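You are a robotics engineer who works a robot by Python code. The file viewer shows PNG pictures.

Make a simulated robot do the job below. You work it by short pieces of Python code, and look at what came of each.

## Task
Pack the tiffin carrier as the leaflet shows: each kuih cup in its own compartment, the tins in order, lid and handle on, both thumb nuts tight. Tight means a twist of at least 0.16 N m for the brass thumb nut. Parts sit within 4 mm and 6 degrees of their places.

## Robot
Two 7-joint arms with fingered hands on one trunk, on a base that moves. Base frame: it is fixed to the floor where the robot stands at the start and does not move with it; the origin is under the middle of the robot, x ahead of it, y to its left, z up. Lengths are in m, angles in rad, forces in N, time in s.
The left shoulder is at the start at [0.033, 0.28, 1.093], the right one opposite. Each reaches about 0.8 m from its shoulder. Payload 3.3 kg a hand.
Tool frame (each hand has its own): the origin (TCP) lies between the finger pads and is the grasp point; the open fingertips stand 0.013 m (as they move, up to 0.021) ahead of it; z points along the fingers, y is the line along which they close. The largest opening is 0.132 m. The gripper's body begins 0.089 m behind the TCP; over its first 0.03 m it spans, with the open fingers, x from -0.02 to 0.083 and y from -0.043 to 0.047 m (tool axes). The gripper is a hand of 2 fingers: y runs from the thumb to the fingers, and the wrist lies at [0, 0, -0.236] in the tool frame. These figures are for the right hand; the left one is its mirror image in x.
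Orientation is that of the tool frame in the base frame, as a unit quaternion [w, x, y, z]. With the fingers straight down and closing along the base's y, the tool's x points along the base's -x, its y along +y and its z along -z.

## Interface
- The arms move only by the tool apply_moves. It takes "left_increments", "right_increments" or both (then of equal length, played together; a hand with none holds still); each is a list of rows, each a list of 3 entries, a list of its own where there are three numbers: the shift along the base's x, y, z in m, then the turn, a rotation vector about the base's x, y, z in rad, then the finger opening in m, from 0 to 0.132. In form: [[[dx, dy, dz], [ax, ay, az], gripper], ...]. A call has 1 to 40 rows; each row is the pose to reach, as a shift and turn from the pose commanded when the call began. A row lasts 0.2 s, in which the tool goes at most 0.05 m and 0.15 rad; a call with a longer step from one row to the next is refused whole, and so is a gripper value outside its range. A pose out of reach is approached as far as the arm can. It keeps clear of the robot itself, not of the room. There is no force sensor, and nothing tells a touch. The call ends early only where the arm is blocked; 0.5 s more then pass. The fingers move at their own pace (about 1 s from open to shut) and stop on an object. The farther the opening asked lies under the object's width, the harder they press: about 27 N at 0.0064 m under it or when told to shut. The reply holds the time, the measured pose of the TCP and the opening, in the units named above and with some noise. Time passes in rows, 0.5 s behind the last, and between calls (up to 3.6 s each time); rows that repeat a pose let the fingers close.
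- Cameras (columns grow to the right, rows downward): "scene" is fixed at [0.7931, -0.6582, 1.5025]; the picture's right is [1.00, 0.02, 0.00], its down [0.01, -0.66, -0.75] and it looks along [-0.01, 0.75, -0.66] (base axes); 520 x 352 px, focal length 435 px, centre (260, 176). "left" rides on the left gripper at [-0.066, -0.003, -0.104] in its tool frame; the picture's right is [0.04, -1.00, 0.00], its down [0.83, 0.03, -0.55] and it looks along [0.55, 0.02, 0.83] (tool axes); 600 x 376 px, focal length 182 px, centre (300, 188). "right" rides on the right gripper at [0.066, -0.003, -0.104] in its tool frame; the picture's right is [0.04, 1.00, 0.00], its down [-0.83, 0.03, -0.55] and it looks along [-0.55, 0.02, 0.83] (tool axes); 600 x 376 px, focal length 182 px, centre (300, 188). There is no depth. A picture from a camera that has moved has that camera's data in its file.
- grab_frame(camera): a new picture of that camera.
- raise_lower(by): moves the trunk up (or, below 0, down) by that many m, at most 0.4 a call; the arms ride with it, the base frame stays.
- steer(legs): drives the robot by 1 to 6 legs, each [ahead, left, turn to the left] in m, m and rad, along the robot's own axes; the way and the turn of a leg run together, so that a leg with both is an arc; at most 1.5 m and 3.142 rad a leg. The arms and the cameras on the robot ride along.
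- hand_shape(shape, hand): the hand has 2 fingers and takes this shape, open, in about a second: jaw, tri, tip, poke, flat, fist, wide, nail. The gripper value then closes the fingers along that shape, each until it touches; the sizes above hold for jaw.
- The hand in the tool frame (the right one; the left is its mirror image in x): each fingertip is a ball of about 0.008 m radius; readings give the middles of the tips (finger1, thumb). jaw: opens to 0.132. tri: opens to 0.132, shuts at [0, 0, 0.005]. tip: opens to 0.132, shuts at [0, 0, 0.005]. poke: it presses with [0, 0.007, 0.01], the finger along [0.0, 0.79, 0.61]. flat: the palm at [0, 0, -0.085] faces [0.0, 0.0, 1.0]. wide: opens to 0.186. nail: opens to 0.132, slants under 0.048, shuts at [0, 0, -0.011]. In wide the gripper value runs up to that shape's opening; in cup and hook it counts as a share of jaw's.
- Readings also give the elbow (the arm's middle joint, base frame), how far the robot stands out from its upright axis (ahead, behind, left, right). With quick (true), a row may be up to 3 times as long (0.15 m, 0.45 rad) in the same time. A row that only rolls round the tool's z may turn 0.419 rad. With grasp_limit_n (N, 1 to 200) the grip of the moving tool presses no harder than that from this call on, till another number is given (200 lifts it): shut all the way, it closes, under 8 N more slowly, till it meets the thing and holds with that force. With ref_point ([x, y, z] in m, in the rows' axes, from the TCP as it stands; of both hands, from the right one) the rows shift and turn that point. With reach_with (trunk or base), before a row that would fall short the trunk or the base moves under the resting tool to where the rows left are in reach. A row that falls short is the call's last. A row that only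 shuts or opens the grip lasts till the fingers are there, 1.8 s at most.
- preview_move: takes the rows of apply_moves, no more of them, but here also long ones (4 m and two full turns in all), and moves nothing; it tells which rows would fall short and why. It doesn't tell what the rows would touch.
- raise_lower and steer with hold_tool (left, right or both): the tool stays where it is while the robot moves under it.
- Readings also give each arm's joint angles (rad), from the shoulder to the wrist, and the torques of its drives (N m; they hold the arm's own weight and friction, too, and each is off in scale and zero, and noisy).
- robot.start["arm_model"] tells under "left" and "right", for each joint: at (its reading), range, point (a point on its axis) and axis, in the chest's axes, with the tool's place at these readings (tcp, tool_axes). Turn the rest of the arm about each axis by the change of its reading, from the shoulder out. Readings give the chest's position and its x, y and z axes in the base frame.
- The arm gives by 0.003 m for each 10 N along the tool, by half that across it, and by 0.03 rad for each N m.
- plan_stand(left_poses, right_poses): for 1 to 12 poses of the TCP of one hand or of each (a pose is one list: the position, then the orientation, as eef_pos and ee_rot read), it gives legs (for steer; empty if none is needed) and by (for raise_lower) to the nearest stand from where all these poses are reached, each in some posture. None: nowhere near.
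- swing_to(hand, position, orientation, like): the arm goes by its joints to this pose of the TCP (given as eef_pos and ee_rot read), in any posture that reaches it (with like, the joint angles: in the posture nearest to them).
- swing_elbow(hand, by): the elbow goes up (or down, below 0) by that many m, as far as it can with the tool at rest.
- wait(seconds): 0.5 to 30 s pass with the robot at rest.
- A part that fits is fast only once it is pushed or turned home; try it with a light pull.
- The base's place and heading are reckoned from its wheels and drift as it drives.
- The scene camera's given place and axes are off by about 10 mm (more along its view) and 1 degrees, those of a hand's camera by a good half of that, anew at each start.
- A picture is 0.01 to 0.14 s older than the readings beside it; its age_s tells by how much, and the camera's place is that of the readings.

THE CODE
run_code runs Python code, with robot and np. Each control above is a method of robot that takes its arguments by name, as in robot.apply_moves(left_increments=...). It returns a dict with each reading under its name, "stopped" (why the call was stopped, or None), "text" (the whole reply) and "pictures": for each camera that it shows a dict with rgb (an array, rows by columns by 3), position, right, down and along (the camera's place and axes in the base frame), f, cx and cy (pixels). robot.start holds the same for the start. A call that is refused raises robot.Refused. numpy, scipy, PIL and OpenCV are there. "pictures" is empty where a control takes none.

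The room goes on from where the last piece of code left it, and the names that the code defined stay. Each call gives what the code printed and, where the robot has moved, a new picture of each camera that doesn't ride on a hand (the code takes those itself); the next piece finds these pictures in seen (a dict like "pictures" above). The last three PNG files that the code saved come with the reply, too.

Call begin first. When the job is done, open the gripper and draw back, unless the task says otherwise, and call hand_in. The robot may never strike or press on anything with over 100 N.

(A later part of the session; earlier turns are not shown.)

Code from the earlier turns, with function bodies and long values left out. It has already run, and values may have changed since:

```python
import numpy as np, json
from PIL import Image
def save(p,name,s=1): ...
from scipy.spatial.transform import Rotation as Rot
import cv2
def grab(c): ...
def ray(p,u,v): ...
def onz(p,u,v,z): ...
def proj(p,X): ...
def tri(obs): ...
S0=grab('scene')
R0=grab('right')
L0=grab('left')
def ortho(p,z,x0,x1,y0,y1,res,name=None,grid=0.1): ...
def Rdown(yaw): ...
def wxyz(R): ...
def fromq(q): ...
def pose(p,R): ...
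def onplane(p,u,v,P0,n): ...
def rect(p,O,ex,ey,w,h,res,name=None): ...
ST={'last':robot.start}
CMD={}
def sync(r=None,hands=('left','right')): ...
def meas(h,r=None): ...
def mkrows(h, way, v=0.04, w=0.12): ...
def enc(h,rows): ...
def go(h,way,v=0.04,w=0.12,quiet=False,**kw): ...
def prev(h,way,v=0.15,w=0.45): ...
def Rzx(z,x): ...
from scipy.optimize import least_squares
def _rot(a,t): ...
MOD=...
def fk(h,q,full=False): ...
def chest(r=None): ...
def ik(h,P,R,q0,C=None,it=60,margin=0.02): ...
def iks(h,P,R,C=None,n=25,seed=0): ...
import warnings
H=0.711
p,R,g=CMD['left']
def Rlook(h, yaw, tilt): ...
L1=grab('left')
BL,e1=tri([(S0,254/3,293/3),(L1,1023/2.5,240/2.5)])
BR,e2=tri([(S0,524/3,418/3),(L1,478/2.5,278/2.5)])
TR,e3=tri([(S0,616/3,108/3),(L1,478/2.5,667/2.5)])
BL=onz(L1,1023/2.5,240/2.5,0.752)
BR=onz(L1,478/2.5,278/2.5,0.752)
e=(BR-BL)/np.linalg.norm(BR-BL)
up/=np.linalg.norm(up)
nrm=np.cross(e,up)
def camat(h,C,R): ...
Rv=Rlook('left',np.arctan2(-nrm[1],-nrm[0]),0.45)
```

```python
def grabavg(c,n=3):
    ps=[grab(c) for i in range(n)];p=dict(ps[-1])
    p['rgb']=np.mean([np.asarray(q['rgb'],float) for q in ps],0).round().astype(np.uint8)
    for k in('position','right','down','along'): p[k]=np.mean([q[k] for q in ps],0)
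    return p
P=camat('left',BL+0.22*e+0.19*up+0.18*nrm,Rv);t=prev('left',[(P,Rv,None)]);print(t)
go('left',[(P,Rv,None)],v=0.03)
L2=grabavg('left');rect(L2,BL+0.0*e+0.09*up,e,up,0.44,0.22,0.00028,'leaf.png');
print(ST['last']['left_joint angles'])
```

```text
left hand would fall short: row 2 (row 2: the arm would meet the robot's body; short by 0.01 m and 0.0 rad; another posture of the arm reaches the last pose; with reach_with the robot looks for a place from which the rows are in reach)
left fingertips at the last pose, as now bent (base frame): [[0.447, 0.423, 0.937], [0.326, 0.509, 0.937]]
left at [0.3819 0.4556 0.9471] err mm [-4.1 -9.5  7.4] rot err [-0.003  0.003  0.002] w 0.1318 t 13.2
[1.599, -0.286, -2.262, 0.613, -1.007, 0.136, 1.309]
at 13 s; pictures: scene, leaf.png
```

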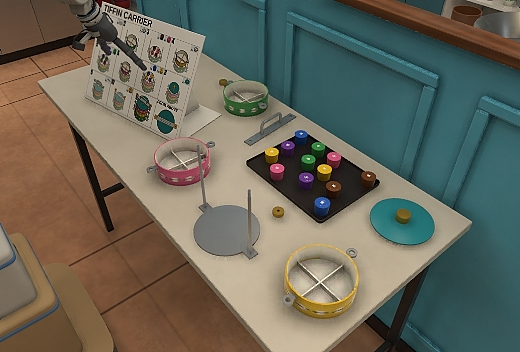

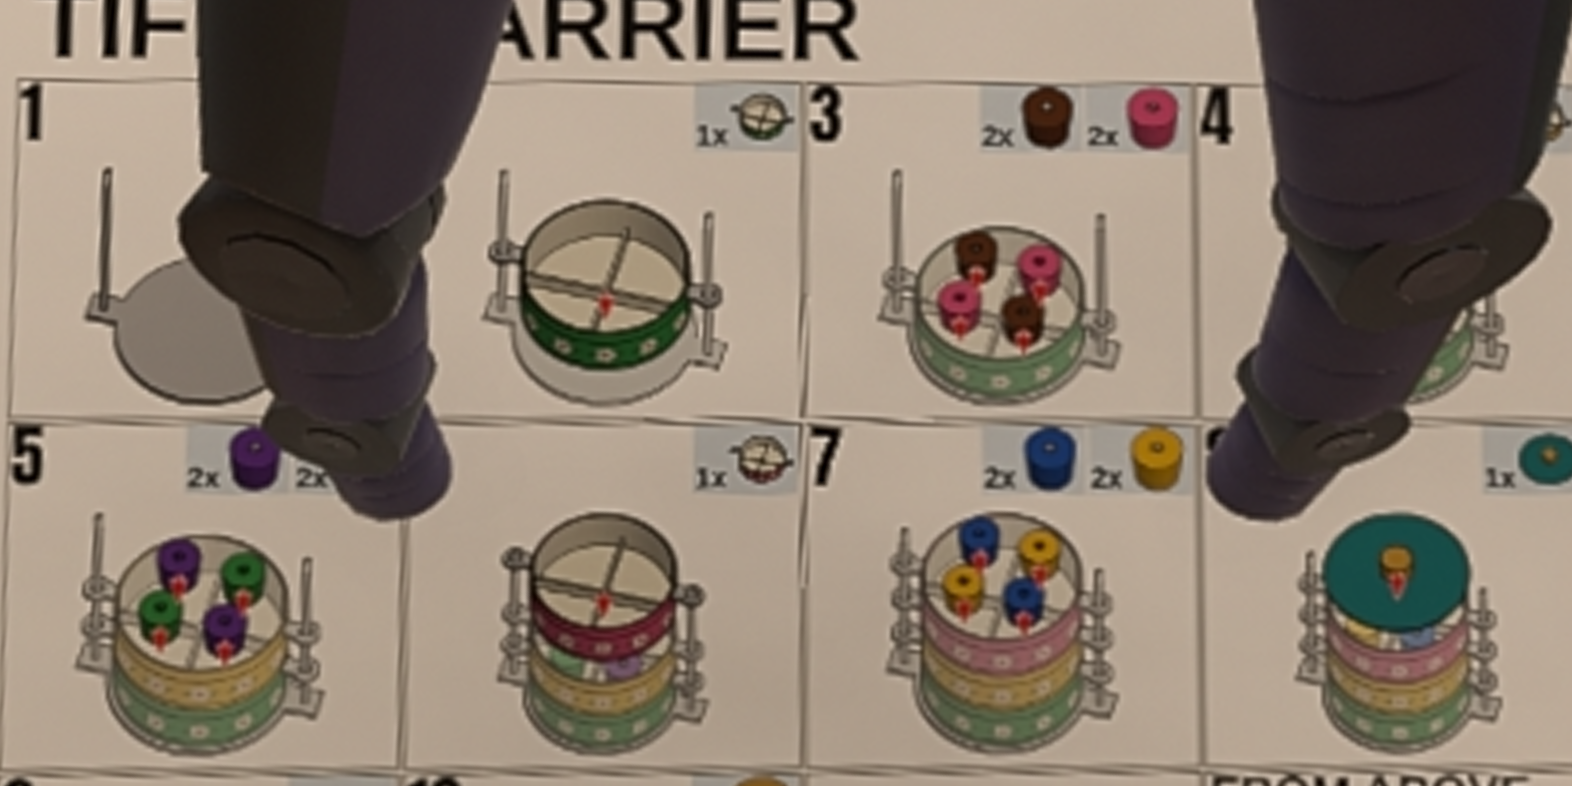

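```python
sync()
rect(L2,BL+0.0*e-0.005*up,e,up,0.45,0.11,0.00029,'leaf2.png');
go('left',[((0.27,0.36,1.04),None,None),((0.19,0.33,1.2),Rlook('left',H,0),None)])
print(ST['last']['text'])
for h in('left',):
    q=np.array(MOD[h]['at']);q[3]=0.04;p,Rm,pts,axs=fk(h,q,True);print(np.linalg.norm(pts[5]-pts[1]),np.linalg.norm(pts[3]-pts[1]),np.linalg.norm(pts[5]-pts[3]))
```

```text
left at [0.1896 0.3295 1.1989] err mm [-0.4 -0.5 -1.1] rot err [-0.001  0.002 -0.004] w 0.1318 t 16.3
time_s: 16.3
left_eef_pos: [0.1896, 0.3295, 1.1989]
left_ee_rot: [0.0, 0.938, 0.346, -0.001]
left_gripper_width: 0.1318
left_shape: jaw
left_fingertips: [[0.0001, 0.0743, 0.0044], [0.0005, -0.0756, 0.0052]]
left_joint angles: [2.473, 0.143, -2.005, 1.656, -1.218, 0.853, 1.461]
left_joint torques: [10.6, 1.54, 3.21, -3.77, -0.07, 0.16, 0.01]
left_elbow: [-0.034, 0.3645, 1.5075]
right_eef_pos: [0.2627, 0.1079, 1.2024]
right_ee_rot: [-0.001, -0.349, 0.937, 0.0]
right_gripper_width: 0.1318
right_shape: jaw
right_fingertips: [[-0.0002, 0.0742, 0.0048], [-0.0001, -0.0735, 0.005]]
right_joint angles: [2.328, 0.171, -1.497, 1.927, -1.468, 0.757, 1.824]
right_joint torques: [9.11, 1.66, 3.24, -3.13, 0.03, 0.03, -0.05]
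right_elbow: [0.3737, -0.0746, 1.4883]
left joints allow a turn about the tool's z of: [4.712, -1.571]
trunk travel left (down, up): [-0.57, 0.191]
robot x, y, heading: [-0.0002, 0.0009, 0.711]
stands out: [0.403, 0.293, 0.358, 0.358]
chest position: [0.0054, 0.0032, 1.2853]
chest axes: [[0.7557, 0.6548, -0.0113], [-0.6549, 0.7557, 0.0], [0.0085, 0.0074, 0.9999]]
0.5030521818893648 0.2925467654922884 0.21943611826679763
at 16 s; pictures: scene, leaf2.png
```

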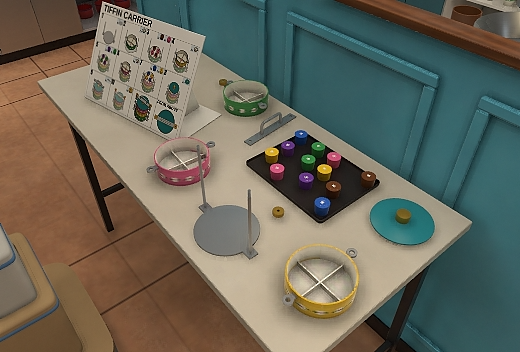

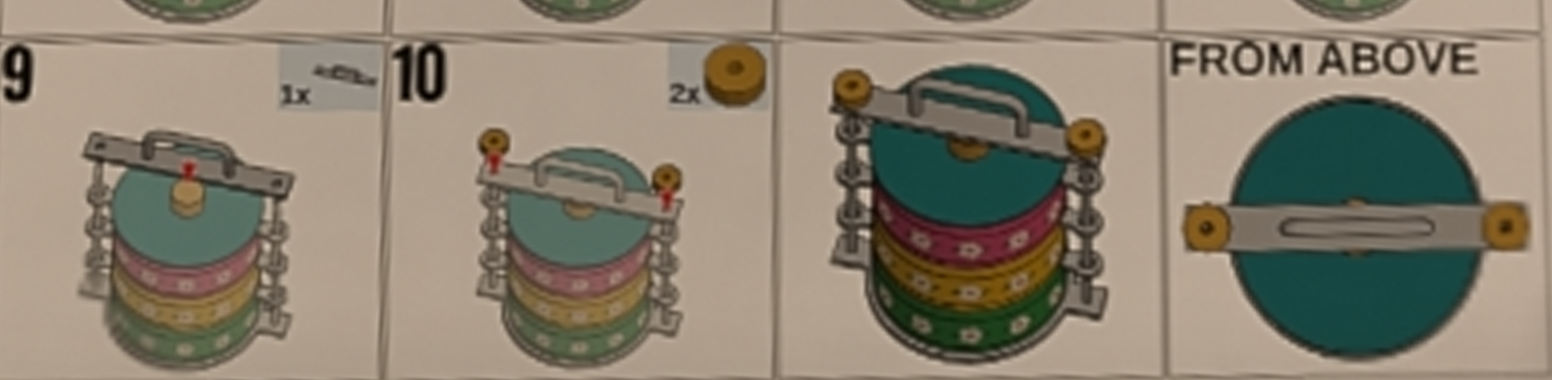

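```python
ea=np.array([np.cos(H),np.sin(H),0]);eb=np.array([-np.sin(H),np.cos(H),0]);ez=np.array([0,0,1.])
def T(P): P=np.asarray(P,float);return np.stack([P@ea,P@eb,P@ez],-1)
def W(a,b,z): return a*ea+b*eb+z*ez
for p,u,v in[(L0,931,308),(L0,1116,378),(L0,802,332),(L0,793,426),(R0,190,436),(R0,236,562),(R0,143,492)]:
    print(T(onz(p,u/2,v/2,0)))
R1=grab('right');L3=grab('left');save(R1,'r.png',2);save(L3,'l.png',2)
```

```text
[-0.7175 -0.636   0.    ]
[-1.4839 -1.0482  0.    ]
[-0.5101 -0.2872  0.    ]
[-0.8833 -0.0658  0.    ]
[-0.145 -2.161  0.   ]
[ 0.3851 -2.9971  0.    ]
[-0.1409 -2.7188  0.    ]
at 16 s; pictures: r.png, l.png
```

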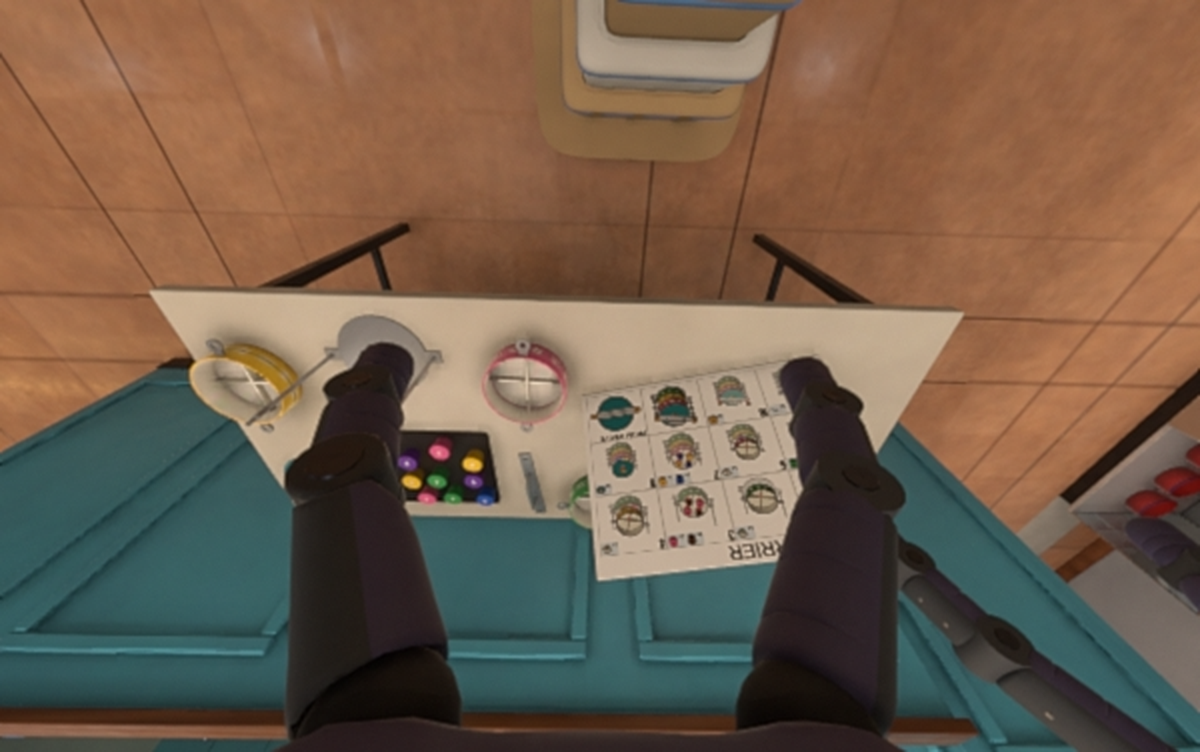

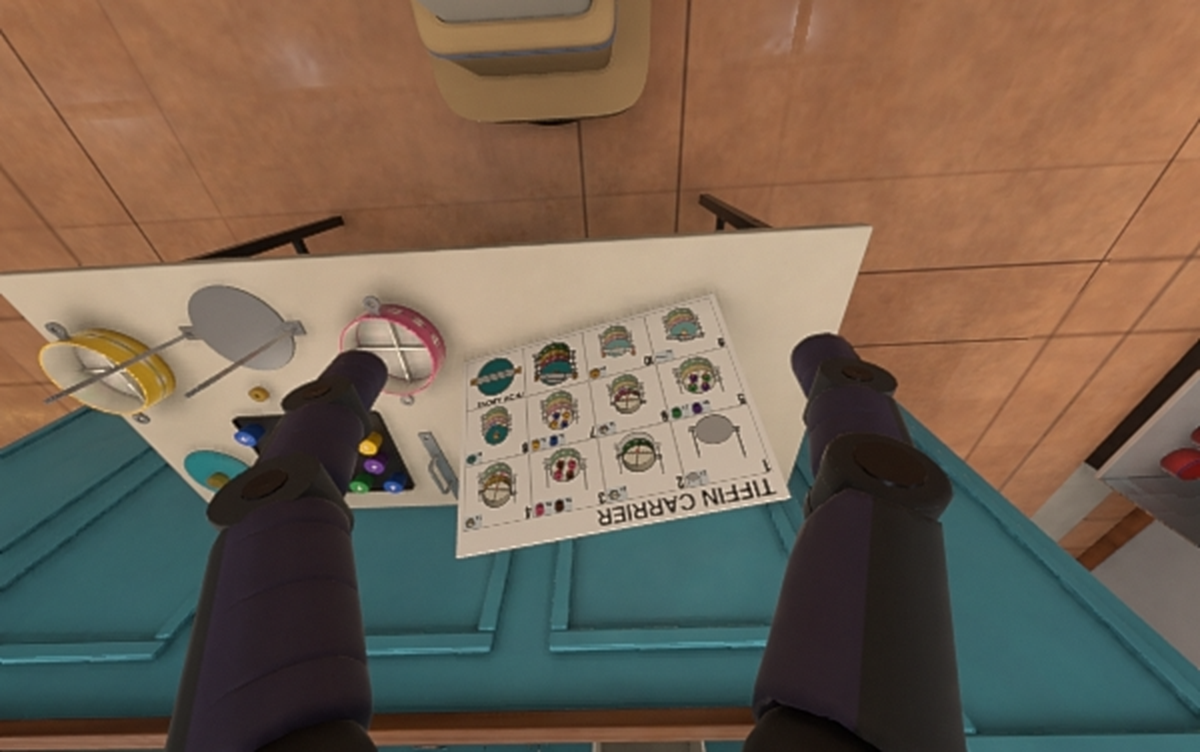

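```python
def steer(legs,**kw):
    r=robot.steer(legs=[[float(x) for x in l] for l in legs],**kw);ST['last']=r;sync()
    x,y,th=r['robot x, y, heading'];print('base a,b,th',T([x,y,0])[:2],round(th-H,3),'stopped',r['stopped'],'t',r['time_s']);return r
def base():
    x,y,th=ST['last']['robot x, y, heading'];t=T([x,y,0]);return t[0],t[1],th-H
steer([[0.0,-0.42,0],[0.18,0,0]])
R2=grabavg('right');L4=grabavg('left');S1=grabavg('scene');save(R2,'r.png',2);save(L4,'l.png',2);save(S1,'s.png',2)
```

```text
base a,b,th [ 0.1846 -0.4175] 0.007 stopped None t 20.5
at 21 s; pictures: scene, r.png, l.png, s.png
```

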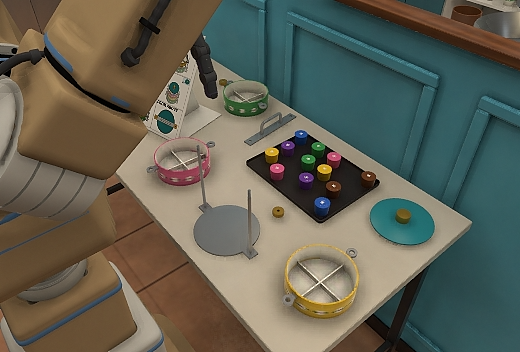

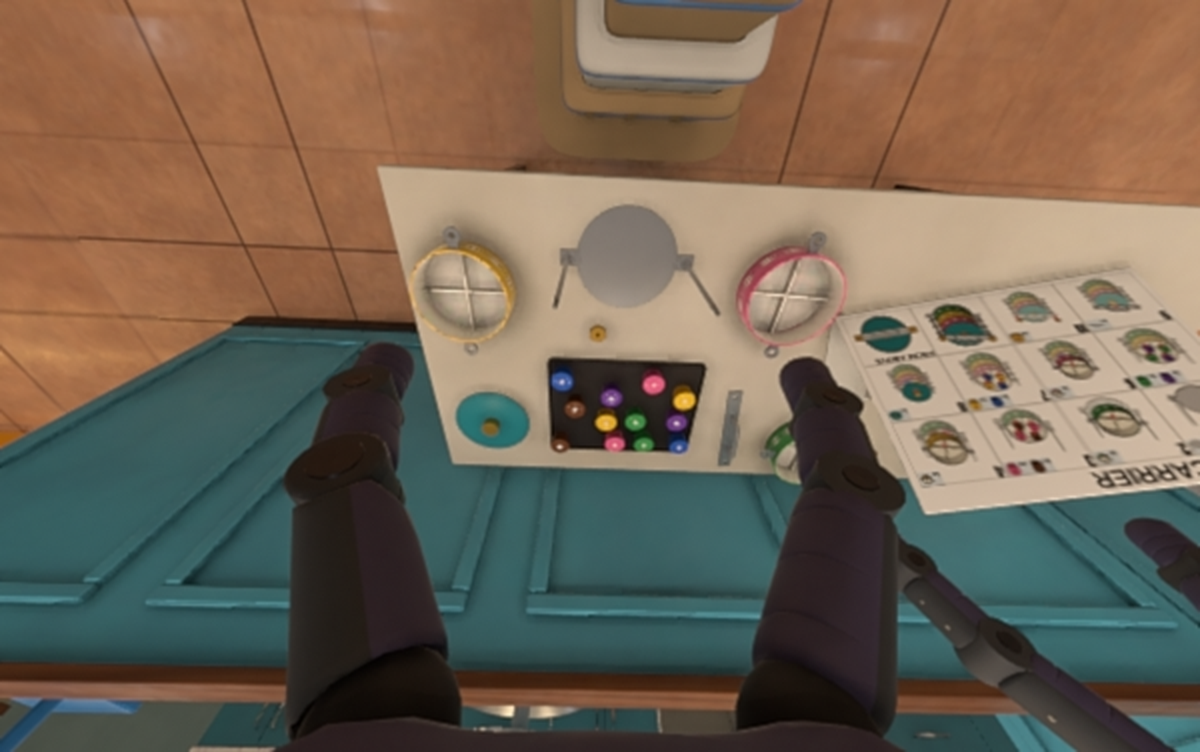

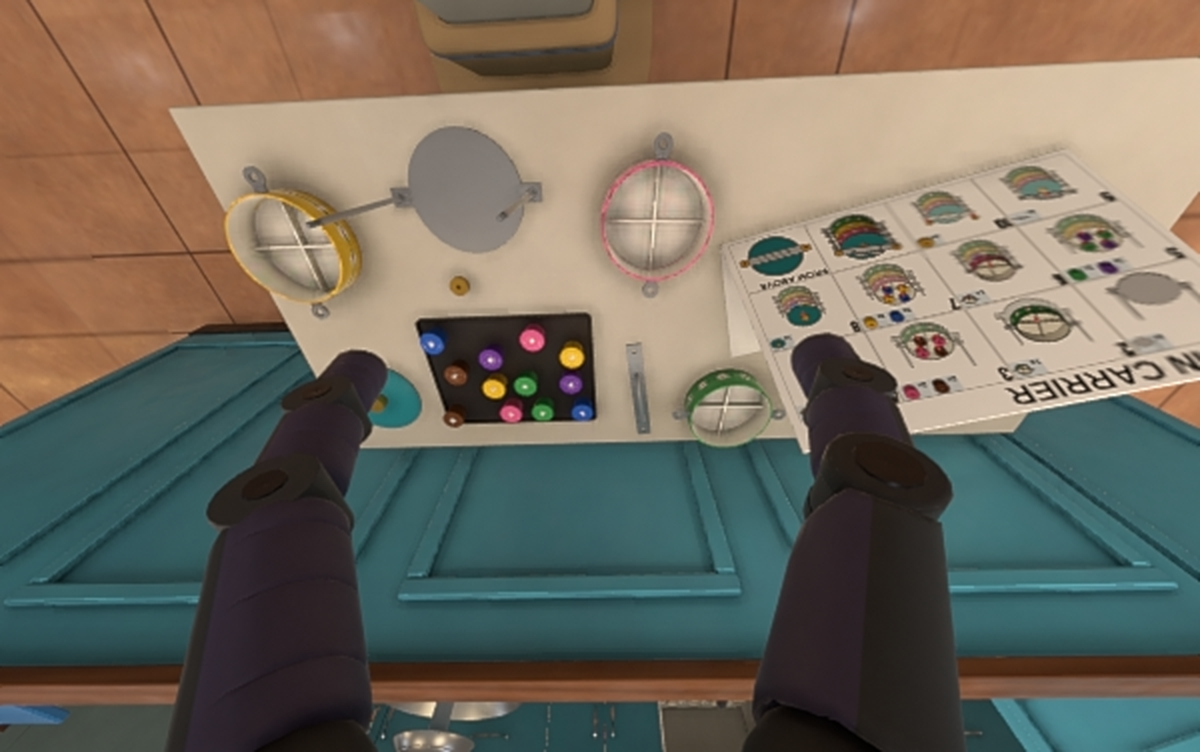

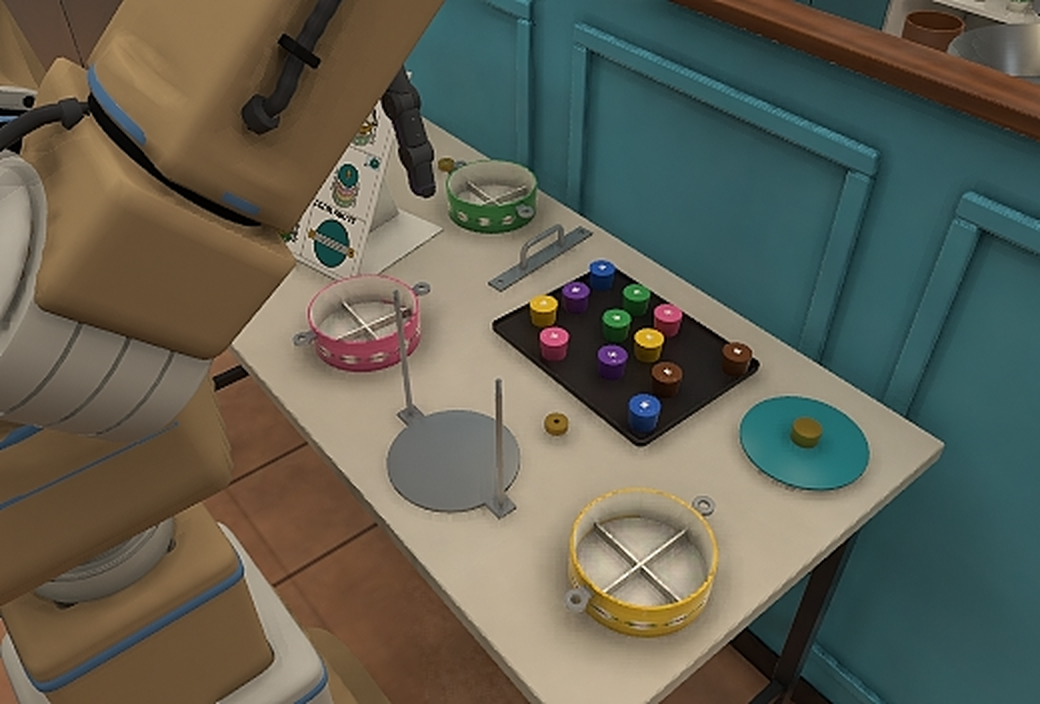

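```python
def RL(h,yaw,tilt=0,tdir=None):
    R=Rlook(h,H+np.radians(yaw),0)
    if tilt:
        td=H+np.radians(yaw if tdir is None else tdir)
        R=Rot.from_rotvec(np.radians(tilt)*np.array([np.sin(td),-np.cos(td),0]))*R
    return R
def safe(h,way,**kw):
    t=prev(h,way)
    if not t.startswith('every row'):
        print('NOT MOVED:',t.split('\n')[0]);return None
    return go(h,way,**kw)
safe('right',[(W(0.40,-0.80,1.2),RL('right',0),None)])
VL=[];
for a,b,z,yaw,tl,td in[(0.58,-0.33,1.08,0,0,0),(0.60,-0.42,1.02,50,0,0),(0.62,-0.30,1.02,-50,0,0),(0.62,-0.25,1.03,-100,0,0),(0.66,-0.33,1.03,-170,10,0),(0.70,-0.36,1.03,-90,25,0),(0.70,-0.36,1.03,-20,25,0),(0.58,-0.42,1.03,0,20,-90),(0.60,-0.28,1.03,0,20,90),(0.52,-0.40,1.02,0,12,180)]:
    r=safe('left',[(W(a,b,z),RL('left',yaw,tl,td),None)],w=0.15)
    if r is None: continue
    robot.wait(seconds=0.5);VL.append(grabavg('left'))
def sheet(ps,name,cols=3,s=1):
    ims=[np.asarray(p['rgb'] if isinstance(p,dict) else p) for p in ps]
    while len(ims)%cols: ims.append(np.zeros_like(ims[0]))
    im=Image.fromarray(np.vstack([np.hstack(ims[i:i+cols]) for i in range(0,len(ims),cols)]))
    if s!=1: im=im.resize((int(im.width*s),int(im.height*s)),Image.LANCZOS)
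    im.save(name)
sheet(VL,'sheet.png')
```

```text
NOT MOVED: right hand would fall short: row 2 (row 2: joint 1, 5 at its end (1 is at the shoulder); short by 0.044 m and 0.0 rad; another posture of the arm reaches the last pose; with reach_with the robot looks for a place from which the rows are in reach)
left at [0.6594 0.1303 1.0807] err mm [4.6 1.8 0.7] rot err [-0.005  0.002  0.002] w 0.1318 t 22.4
NOT MOVED: left hand would fall short: row 2 (row 2: the arm would meet the robot's body; short by 0.025 m and 0.192 rad; no clear posture reaches the last pose from here; it does with the base 0.1 m ahead and 0.0 to the left; it does with the tool turned by [0.192, -0.175, 0.0] rad about the base axes; with reach_with the robot looks for a place from which the rows are in reach)
left at [0.6677 0.1789 1.0191] err mm [ 2.1  1.6 -0.9] rot err [-0.    -0.004 -0.   ] w 0.1318 t 24.8
left at [0.6344 0.2156 1.0303] err mm [1.5 0.4 0.3] rot err [-0.004  0.     0.003] w 0.1318 t 27.4
left at [0.718  0.1815 1.0288] err mm [ 2.6  0.8 -1.2] rot err [-0.004  0.007  0.002] w 0.1318 t 30.7
left at [0.7669 0.1844 1.0269] err mm [ 1.6  0.4 -3.1] rot err [0.001 0.002 0.003] w 0.1318 t 33.7
left at [0.7676 0.1847 1.0286] err mm [ 2.3  0.7 -1.4] rot err [ 0.003 -0.002  0.003] w 0.1318 t 36.3
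left at [0.7151 0.0605 1.031 ] err mm [1.5 0.2 1. ] rot err [ 0.002 -0.001  0.007] w 0.1318 t 38.3
left at [0.6395 0.1808 1.0283] err mm [ 2.1  1.4 -1.7] rot err [-0.004 -0.005  0.002] w 0.1318 t 40.2
left at [0.6569 0.0365 1.0205] err mm [1.9 0.2 0.5] rot err [-0.004  0.001 -0.002] w 0.1318 t 42.0
at 43 s; pictures: scene, sheet.png
```

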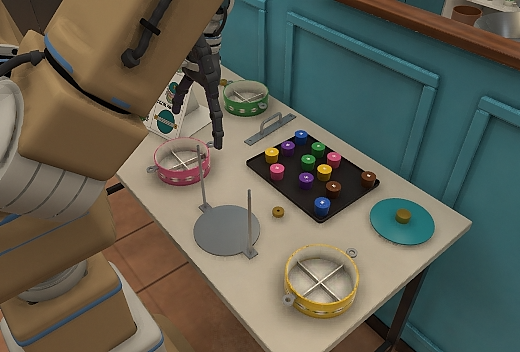

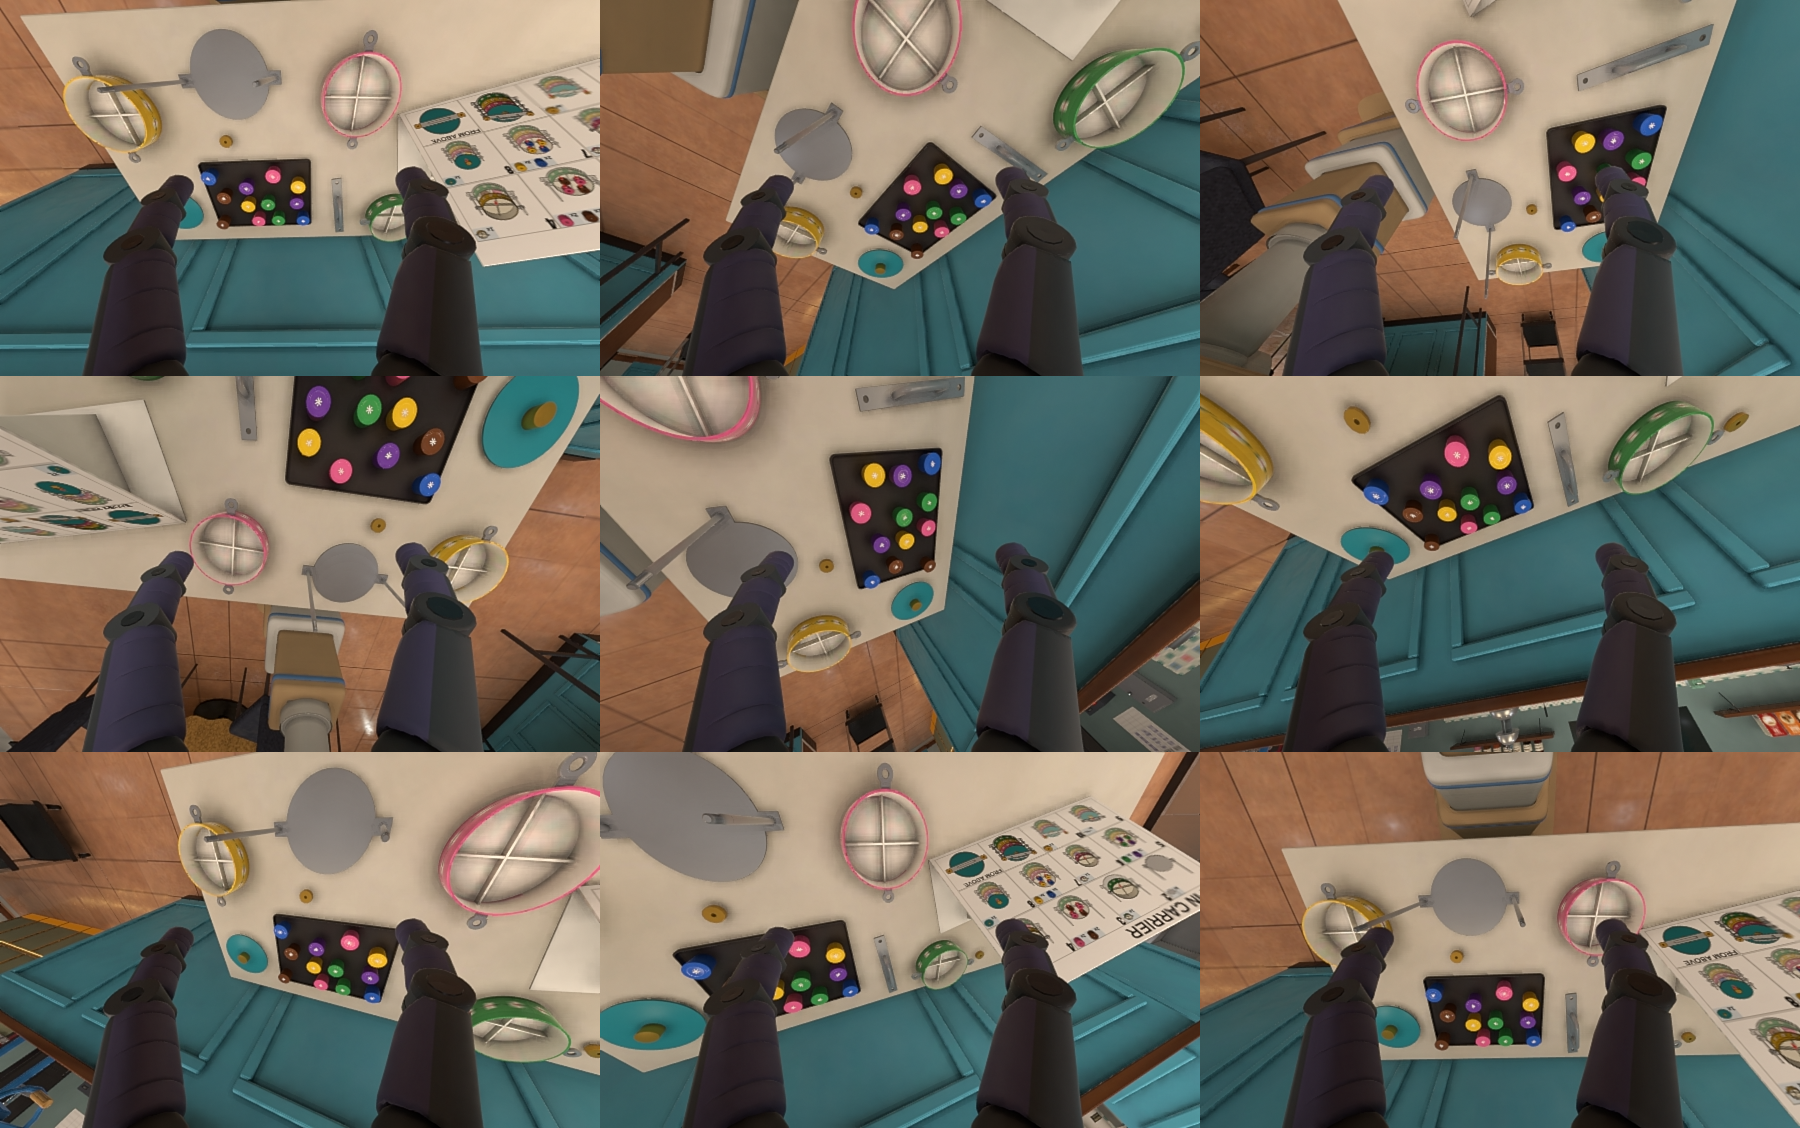

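```python
from scipy import ndimage as ndi
CAL={'left':np.zeros(6),'right':np.zeros(6),'scene':np.zeros(6)}
def cor(p,c):
    M=np.stack([p['right'],p['down'],p['along']],1);U,_,Vt=np.linalg.svd(M);M=U@Vt
    M2=M@Rot.from_rotvec(c[:3]).as_matrix();q=dict(p)
    q['position']=np.array(p['position'])+M@c[3:6];q['right'],q['down'],q['along']=M2.T
    return q
def patch(p,C,half,res,z=None):
    # top-down patch in table axes: up=+a, right=-b ; C in world
    n=int(round(half/res));k=np.arange(-n,n+1)*res
    P=np.array(C)+(-k)[:,None,None]*ea+(-k)[None,:,None]*eb
    uv=proj(p,P).astype(np.float32)-0.5
    return cv2.remap(np.asarray(p['rgb']).astype(np.float32),uv[...,0],uv[...,1],cv2.INTER_CUBIC),P
def blob(p,C,kind,rad,win):
    res=0.0005;im,P=patch(p,C,win+3*rad,res)
    g=im.min(2) if kind=='white' else -im.mean(2)
    d=ndi.gaussian_filter(g,rad/res*0.6)-ndi.gaussian_filter(g,rad/res*1.3)
    n=d.shape[0]//2;yy,xx=np.mgrid[-n:n+1,-n:n+1];d2=np.where(np.hypot(yy,xx)*res<=win,d,-1e9)
    i,j=np.unravel_index(np.argmax(d2),d.shape)
    di=0.5*(d[i-1,j]-d[i+1,j])/(d[i-1,j]-2*d[i,j]+d[i+1,j]+1e-9);dj=0.5*(d[i,j-1]-d[i,j+1])/(d[i,j-1]-2*d[i,j]+d[i,j+1]+1e-9)
    X=P[i,j]-np.clip(di,-1,1)*res*ea-np.clip(dj,-1,1)*res*eb
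    return X,d[i,j]
man={'blue1':[(0,301,221),(2,451,125),(4,333,88)],'yellow1':[(0,298,187),(2,384,143),(3,309,66),(4,274,99)],'pink2':[(0,273,175),(2,367,173),(3,341,95),(4,261,137)],
'purple1':[(0,297,203),(2,414,140),(3,318,26),(4,303,100)],'green2':[(0,268,204),(3,369,34),(4,304,141)],'yellow2':[(0,248,206),(3,405,36),(4,306,165)],'purple2':[(0,246,188),(3,388,80),(4,281,169)],
'blue2':[(0,208,178),(3,430,109),(4,272,206)],'brown1':[(0,224,198),(3,433,66),(4,296,191)],'brown2':[(0,223,224),(4,330,190),(1,317,255)],'pink1':[(0,259,221),(4,329,152),(1,342,233)],'green1':[(0,278,220),(4,330,126),(1,358,219)],
'nut1':[(0,226,141),(2,332,209),(3,378,149),(4,226,189)],'pinkear1':[(0,370,38),(2,212,106),(3,229,214)],'pinkear2':[(0,355,141),(2,316,87),(3,231,129)],'hole1':[(2,385,81),(3,249,55),(4,264,23)],'hole2':[(2,503,38),(4,357,11),(0,338,228)]}
F={}
for k,o in man.items():
    X,er=tri([(VL[i],u,v) for i,u,v in o]);F[k]=X;print(k,T(X),np.abs(er).max())
```

```text
blue1 [ 0.8893 -0.3353  0.7895] 2.9
yellow1 [ 0.7678 -0.3392  0.7974] 3.5
pink2 [ 0.7357 -0.4004  0.7918] 2.5
purple1 [ 0.821  -0.345   0.7967] 2.7
green2 [ 0.8258 -0.425   0.7883] 2.2
yellow2 [ 0.8312 -0.4825  0.7865] 2.6
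purple2 [ 0.769  -0.4741  0.7914] 2.5
blue2 [ 0.7367 -0.5642  0.7901] 2.0
brown1 [ 0.7994 -0.5411  0.7905] 1.8
brown2 [ 0.8896 -0.5662  0.7987] 1.3
pink1 [ 0.8777 -0.4573  0.8032] 1.5
green1 [ 0.8808 -0.4034  0.7969] 2.0
nut1 [ 0.6515 -0.501   0.7732] 2.7
pinkear1 [ 0.4824 -0.2105  0.804 ] 3.0
pinkear2 [ 0.6563 -0.2166  0.803 ] 2.3
hole1 [ 0.7728 -0.2368  0.773 ] 3.8
hole2 [ 0.9467 -0.2197  0.769 ] 3.0
at 43 s; pictures: none, as the robot has not moved
```

```python
CUPS=[k for k in F if k[:-1] in('blue','yellow','pink','purple','green','brown')]
def fingermask(p):
    # rough mask of open fingers for both cameras
    m=np.zeros((376,600),np.uint8)
    cv2.fillPoly(m,[np.array([[165,168],[212,168],[210,215],[238,376],[78,376],[98,240],[138,188]]),np.array([[385,160],[430,160],[455,190],[483,240],[490,376],[366,376],[390,230]])],1);return m
FM=fingermask(None)
def visible(p,X,mask=FM):
    if (X-p['position'])@p['along']<0.03: return False
    u,v=proj(p,X)
    return 8<u<592 and 8<v<368 and (mask is None or not mask[int(v),int(u)])
def detect(views,cam,F,win):
    obs=[]
    for i,p0 in enumerate(views):
        p=cor(p0,CAL[cam])
        for k,X in F.items():
            if not visible(p,X): continue
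            if k in CUPS: Y,s=blob(p,X,'white',0.004,win)
            elif k.startswith('nut') or k.startswith('hole'): Y,s=blob(p,X,'dark',0.003,win)
            else: continue
            if s>2: obs.append((i,k,*proj(p,Y)))
    return obs
def ba(views,cam,F,obs,fixF=False):
    keys=sorted(set(o[1] for o in obs));n=len(views)
    I=np.array([o[0] for o in obs]);K=np.array([keys.index(o[1]) for o in obs]);UV=np.array([o[2:] for o in obs])
    X0=np.array([F[k] for k in keys])
    def res(x,raw=False):
        Xs=X0+x[6:6+3*len(keys)].reshape(-1,3);E=x[6+3*len(keys):].reshape(n,6);out=np.zeros_like(UV)
        for i in range(n):
            m=I==i
            if m.any(): out[m]=proj(cor(views[i],x[:6]+E[i]),Xs[K[m]])-UV[m]
        if raw: return out
        return np.r_[out.ravel()/0.3,x[:3]/0.012,x[3:6]/0.006,(E[:,:3]/0.0012).ravel(),(E[:,3:]/0.0003).ravel(),x[6:6+3*len(keys)]/(0.0003 if fixF else 0.05)]
    s=least_squares(res,np.r_[CAL[cam],np.zeros(3*len(keys)+6*n)],loss='soft_l1',x_scale=0.003)
    r=res(s.x,True);cov=np.linalg.inv(s.jac.T@s.jac)
    print(cam,'cal',s.x[:6],'sd',np.sqrt(np.diag(cov))[:6],'med res',np.median(np.hypot(*r.T)),'n',len(obs))
    CAL[cam]=s.x[:6].copy()
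    for j,k in enumerate(keys): F[k]=X0[j]+s.x[6+3*j:9+3*j]
    return r,s.x[6+3*len(keys):].reshape(n,6)
obs=[(i,k,u+0.5,v+0.5) for k,o in man.items() for i,u,v in o]
ba(VL,'left',F,obs)
for win in(0.009,0.005,0.004):
    obs=detect(VL,'left',F,win);r,E=ba(VL,'left',F,obs)
    obs=[o for o,x in zip(obs,r) if np.hypot(*x)<0.9];r,E=ba(VL,'left',F,obs)
print(E)
for k in F: print(k,T(F[k]))
```

```text
left cal [ 0.0012  0.0014  0.0008  0.0029 -0.0013  0.0082] sd [0.0027 0.0033 0.0048 0.0012 0.0021 0.0019] med res 0.2618020735243201 n 55
left cal [ 0.0077 -0.0011 -0.0035  0.0049 -0.0024  0.0108] sd [0.0016 0.0018 0.002  0.0007 0.0016 0.0011] med res 0.1437016382359827 n 114
left cal [ 0.0076 -0.0009 -0.0036  0.0048 -0.0028  0.011 ] sd [0.0016 0.0018 0.002  0.0007 0.0016 0.0011] med res 0.1473755427808976 n 114
left cal [ 0.0076 -0.0008 -0.0036  0.0047 -0.0028  0.011 ] sd [0.0016 0.0018 0.002  0.0006 0.0016 0.0011] med res 0.14928589434083267 n 114
left cal [ 0.0076 -0.0008 -0.0036  0.0047 -0.0028  0.011 ] sd [0.0016 0.0018 0.002  0.0006 0.0016 0.0011] med res 0.14929093245849245 n 114
left cal [ 0.0076 -0.0008 -0.0036  0.0047 -0.0028  0.011 ] sd [0.0016 0.0018 0.002  0.0006 0.0016 0.0011] med res 0.14849358136173557 n 114
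left cal [ 0.0076 -0.0008 -0.0036  0.0047 -0.0028  0.011 ] sd [0.0016 0.0018 0.002  0.0006 0.0016 0.0011] med res 0.14849451034529176 n 114
[[-0.0006  0.0009 -0.0002  0.0001  0.0001  0.0001]
 [-0.0009 -0.003  -0.0002 -0.0002  0.0001  0.0002]
 [ 0.0036  0.0023 -0.0003  0.0001 -0.0002 -0.0002]
 [-0.0002  0.0009  0.      0.0001  0.     -0.    ]
 [ 0.0002 -0.0008 -0.0012 -0.0002  0.     -0.0002]
 [-0.0013 -0.0003  0.0005  0.      0.0001  0.0002]
 [-0.0006 -0.0009  0.0005 -0.0001  0.0001 -0.    ]
 [ 0.0011 -0.0008  0.0008 -0.     -0.0002 -0.0002]
 [ 0.0009  0.0016 -0.0001  0.0001 -0.0001  0.0002]]
blue1 [ 0.8863 -0.33    0.7891]
yellow1 [ 0.7716 -0.3395  0.7892]
pink2 [ 0.7393 -0.3998  0.7879]
purple1 [ 0.8242 -0.3454  0.7885]
green2 [ 0.8266 -0.4233  0.7874]
yellow2 [ 0.8307 -0.4779  0.7876]
purple2 [ 0.7725 -0.4721  0.7873]
blue2 [ 0.7407 -0.5603  0.7868]
brown1 [ 0.8016 -0.537   0.7872]
brown2 [ 0.897  -0.566   0.7872]
pink1 [ 0.8855 -0.4577  0.7882]
green1 [ 0.884  -0.4006  0.7885]
nut1 [ 0.6562 -0.5016  0.768 ]
pinkear1 [ 0.4878 -0.2141  0.8053]
pinkear2 [ 0.6577 -0.2214  0.8051]
hole1 [ 0.7783 -0.2378  0.7631]
hole2 [ 0.951  -0.2167  0.7638]
at 43 s; pictures: none, as the robot has not moved
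```

```python
ps=[grab('left') for i in range(10)]
print(np.std([p['position'] for p in ps],0),np.std([p['along'] for p in ps],0))
ps=[];rs=[]
for i in range(8):
    r=robot.wait(seconds=0.5);rs.append(r['left_eef_pos']+r['left_ee_rot']);ps.append(grab('left'))
ST['last']=r
print(np.std([p['position'] for p in ps],0),np.std([p['along'] for p in ps],0),np.std(rs,0));print(np.array([p['position'] for p in ps]))
def circ3(C,r,n=(0,0,1),N=90):
    n=np.array(n,float);n/=np.linalg.norm(n);u=np.cross(n,[1,0.01,0]);u/=np.linalg.norm(u);v=np.cross(n,u);t=np.linspace(0,2*np.pi,N)
    return np.array(C)+r*(np.cos(t)[:,None]*u+np.sin(t)[:,None]*v)
def overlay(p,curves,name=None,s=3,box=None,col=(0,255,0)):
    im=np.asarray(p['rgb']).astype(np.uint8);im=cv2.resize(im,None,fx=s,fy=s,interpolation=cv2.INTER_CUBIC)
    for c in curves:
        cc=col
        if isinstance(c,tuple): c,cc=c
        uv=np.atleast_2d(proj(p,c))*s-0.5
        if len(uv)==1: cv2.drawMarker(im,(int(round(uv[0,0])),int(round(uv[0,1]))),cc,cv2.MARKER_CROSS,9,1)
        else: cv2.polylines(im,[np.round(uv*16).astype(np.int32)],False,cc,1,cv2.LINE_AA,4)
    if box: im=im[int(box[1]*s):int(box[3]*s),int(box[0]*s):int(box[2]*s)]
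    if name: Image.fromarray(im).save(name)
    return im
P,R=meas('left');p0=ps[-1];p=cor(p0,CAL['left'])
tips=[P+R.apply(t) for t in ST['last']['left_fingertips']]
a=overlay(p,[circ3(t,0.008,t-p['position']) for t in tips],s=4,box=(140,150,460,230))
b=overlay(p0,[circ3(t,0.008,t-p0['position']) for t in tips],s=4,box=(140,150,460,230))
sheet([a,b],'t.png',1)
```

```text
[0. 0. 0.] [0. 0. 0.]
[0. 0. 0.] [0. 0. 0.] [0. 0. 0. 0. 0. 0. 0.]
[[0.6241 0.0092 1.1364]
 [0.6241 0.0092 1.1363]
 [0.6241 0.0092 1.1363]
 [0.6241 0.0092 1.1363]
 [0.6241 0.0092 1.1363]
 [0.6241 0.0092 1.1363]
 [0.6241 0.0092 1.1363]
 [0.6241 0.0092 1.1363]]
at 47 s; pictures: scene, t.png
```

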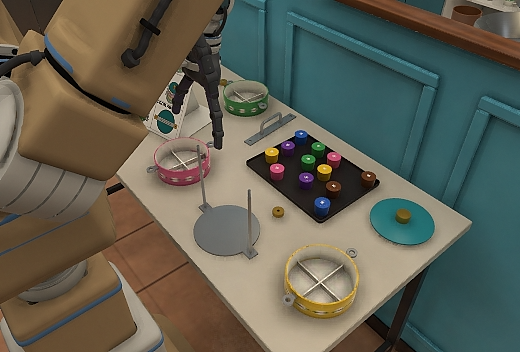

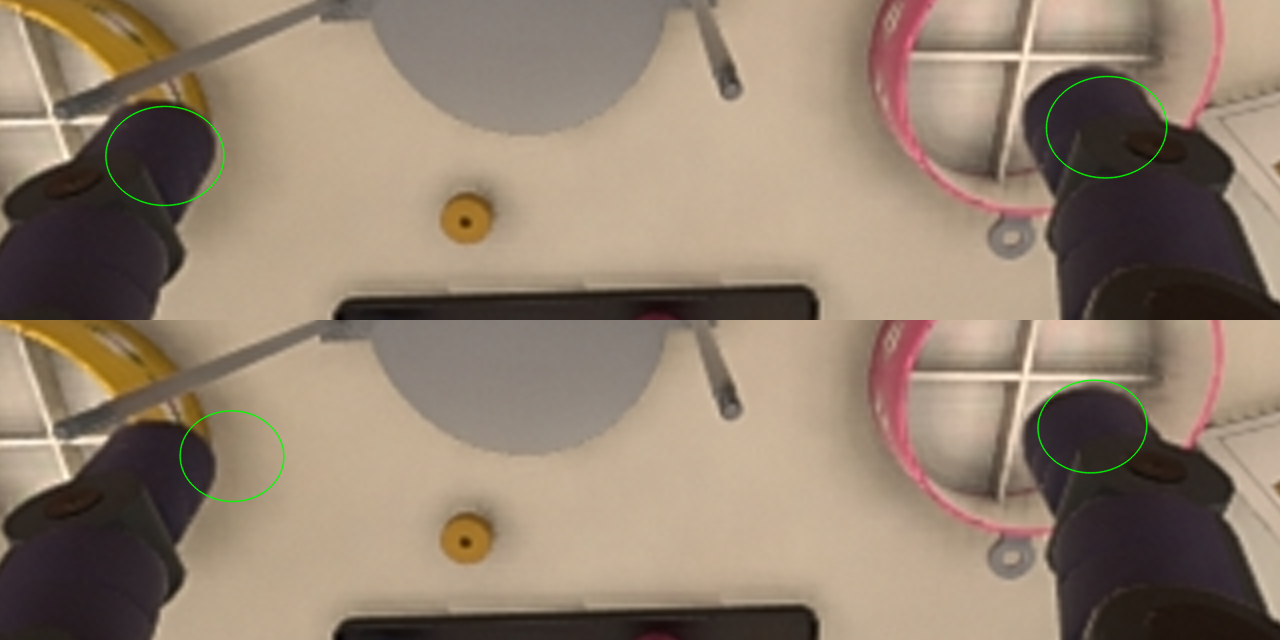

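```python
def RB(f,l,z):
    x,y,th=ST['last']['robot x, y, heading'];return np.array([x+f*np.cos(th)-l*np.sin(th),y+f*np.sin(th)+l*np.cos(th),z])
def byaw(): return np.degrees(base()[2])
sync()
safe('left',[(W(0.52,-0.25,1.08),RL('left',0),None),(RB(0.25,0.40,1.08),None,None)])
print(ST['last']['left_joint angles'])
VR=[]
for a,b,z,yaw,tl,td in[(0.55,-0.52,1.08,0,0,0),(0.60,-0.52,1.02,-30,0,0),(0.62,-0.55,1.02,50,0,0),(0.62,-0.60,1.03,100,0,0),(0.66,-0.52,1.03,170,10,0),(0.70,-0.48,1.03,90,25,0),(0.70,-0.48,1.03,20,25,0),(0.58,-0.42,1.03,0,20,90),(0.60,-0.56,1.03,0,20,-90),(0.52,-0.46,1.02,0,12,180)]:
    r=safe('right',[(W(a,b,z),RL('right',yaw,tl,td),None)],w=0.15)
    if r is None: continue
    robot.wait(seconds=0.5);VR.append(grabavg('right'))
sheet(VR,'sheet.png')
```

```text
left at [0.3352 0.2687 1.0765] err mm [-1.9 -0.7 -3.5] rot err [ 0.001 -0.002  0.004] w 0.1318 t 50.0
[2.621, 1.194, -2.356, 2.393, -1.473, 0.377, 1.07]
right at [ 0.7554 -0.0367  1.0789] err mm [-0.7 -1.6 -1.1] rot err [-0.001 -0.003  0.002] w 0.1318 t 52.0
right at [ 0.7942 -0.0036  1.0212] err mm [ 0.2 -1.1  1.2] rot err [ 0.001 -0.006 -0.003] w 0.1318 t 53.9
right at [ 0.828  -0.0119  1.0195] err mm [-0.7  0.2 -0.5] rot err [-0.003 -0.     0.001] w 0.1318 t 56.8
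right at [ 0.8612 -0.0503  1.0292] err mm [-0.1 -0.3 -0.8] rot err [0.    0.006 0.002] w 0.1318 t 58.9
right at [0.8381 0.0376 1.0307] err mm [-1.3  0.9  0.7] rot err [0.001 0.002 0.004] w 0.1318 t 61.7
right at [0.8427 0.0933 1.0304] err mm [-0.9  0.2  0.4] rot err [ 0.001  0.001 -0.004] w 0.1318 t 64.7
right at [0.8425 0.0936 1.0306] err mm [-1.1  0.5  0.6] rot err [ 0.002  0.001 -0.001] w 0.1318 t 67.4
right at [0.7142 0.0615 1.0292] err mm [ 0.6  1.2 -0.8] rot err [-0.005 -0.003  0.   ] w 0.1318 t 69.3
right at [ 0.8181 -0.0319  1.0295] err mm [-2.   0.9 -0.5] rot err [ 0.002 -0.002  0.003] w 0.1318 t 71.8
right at [ 0.6917 -0.0086  1.0181] err mm [-2.5  0.6 -1.9] rot err [-0.003 -0.005  0.002] w 0.1318 t 73.7
at 74 s; pictures: scene, sheet.png
```

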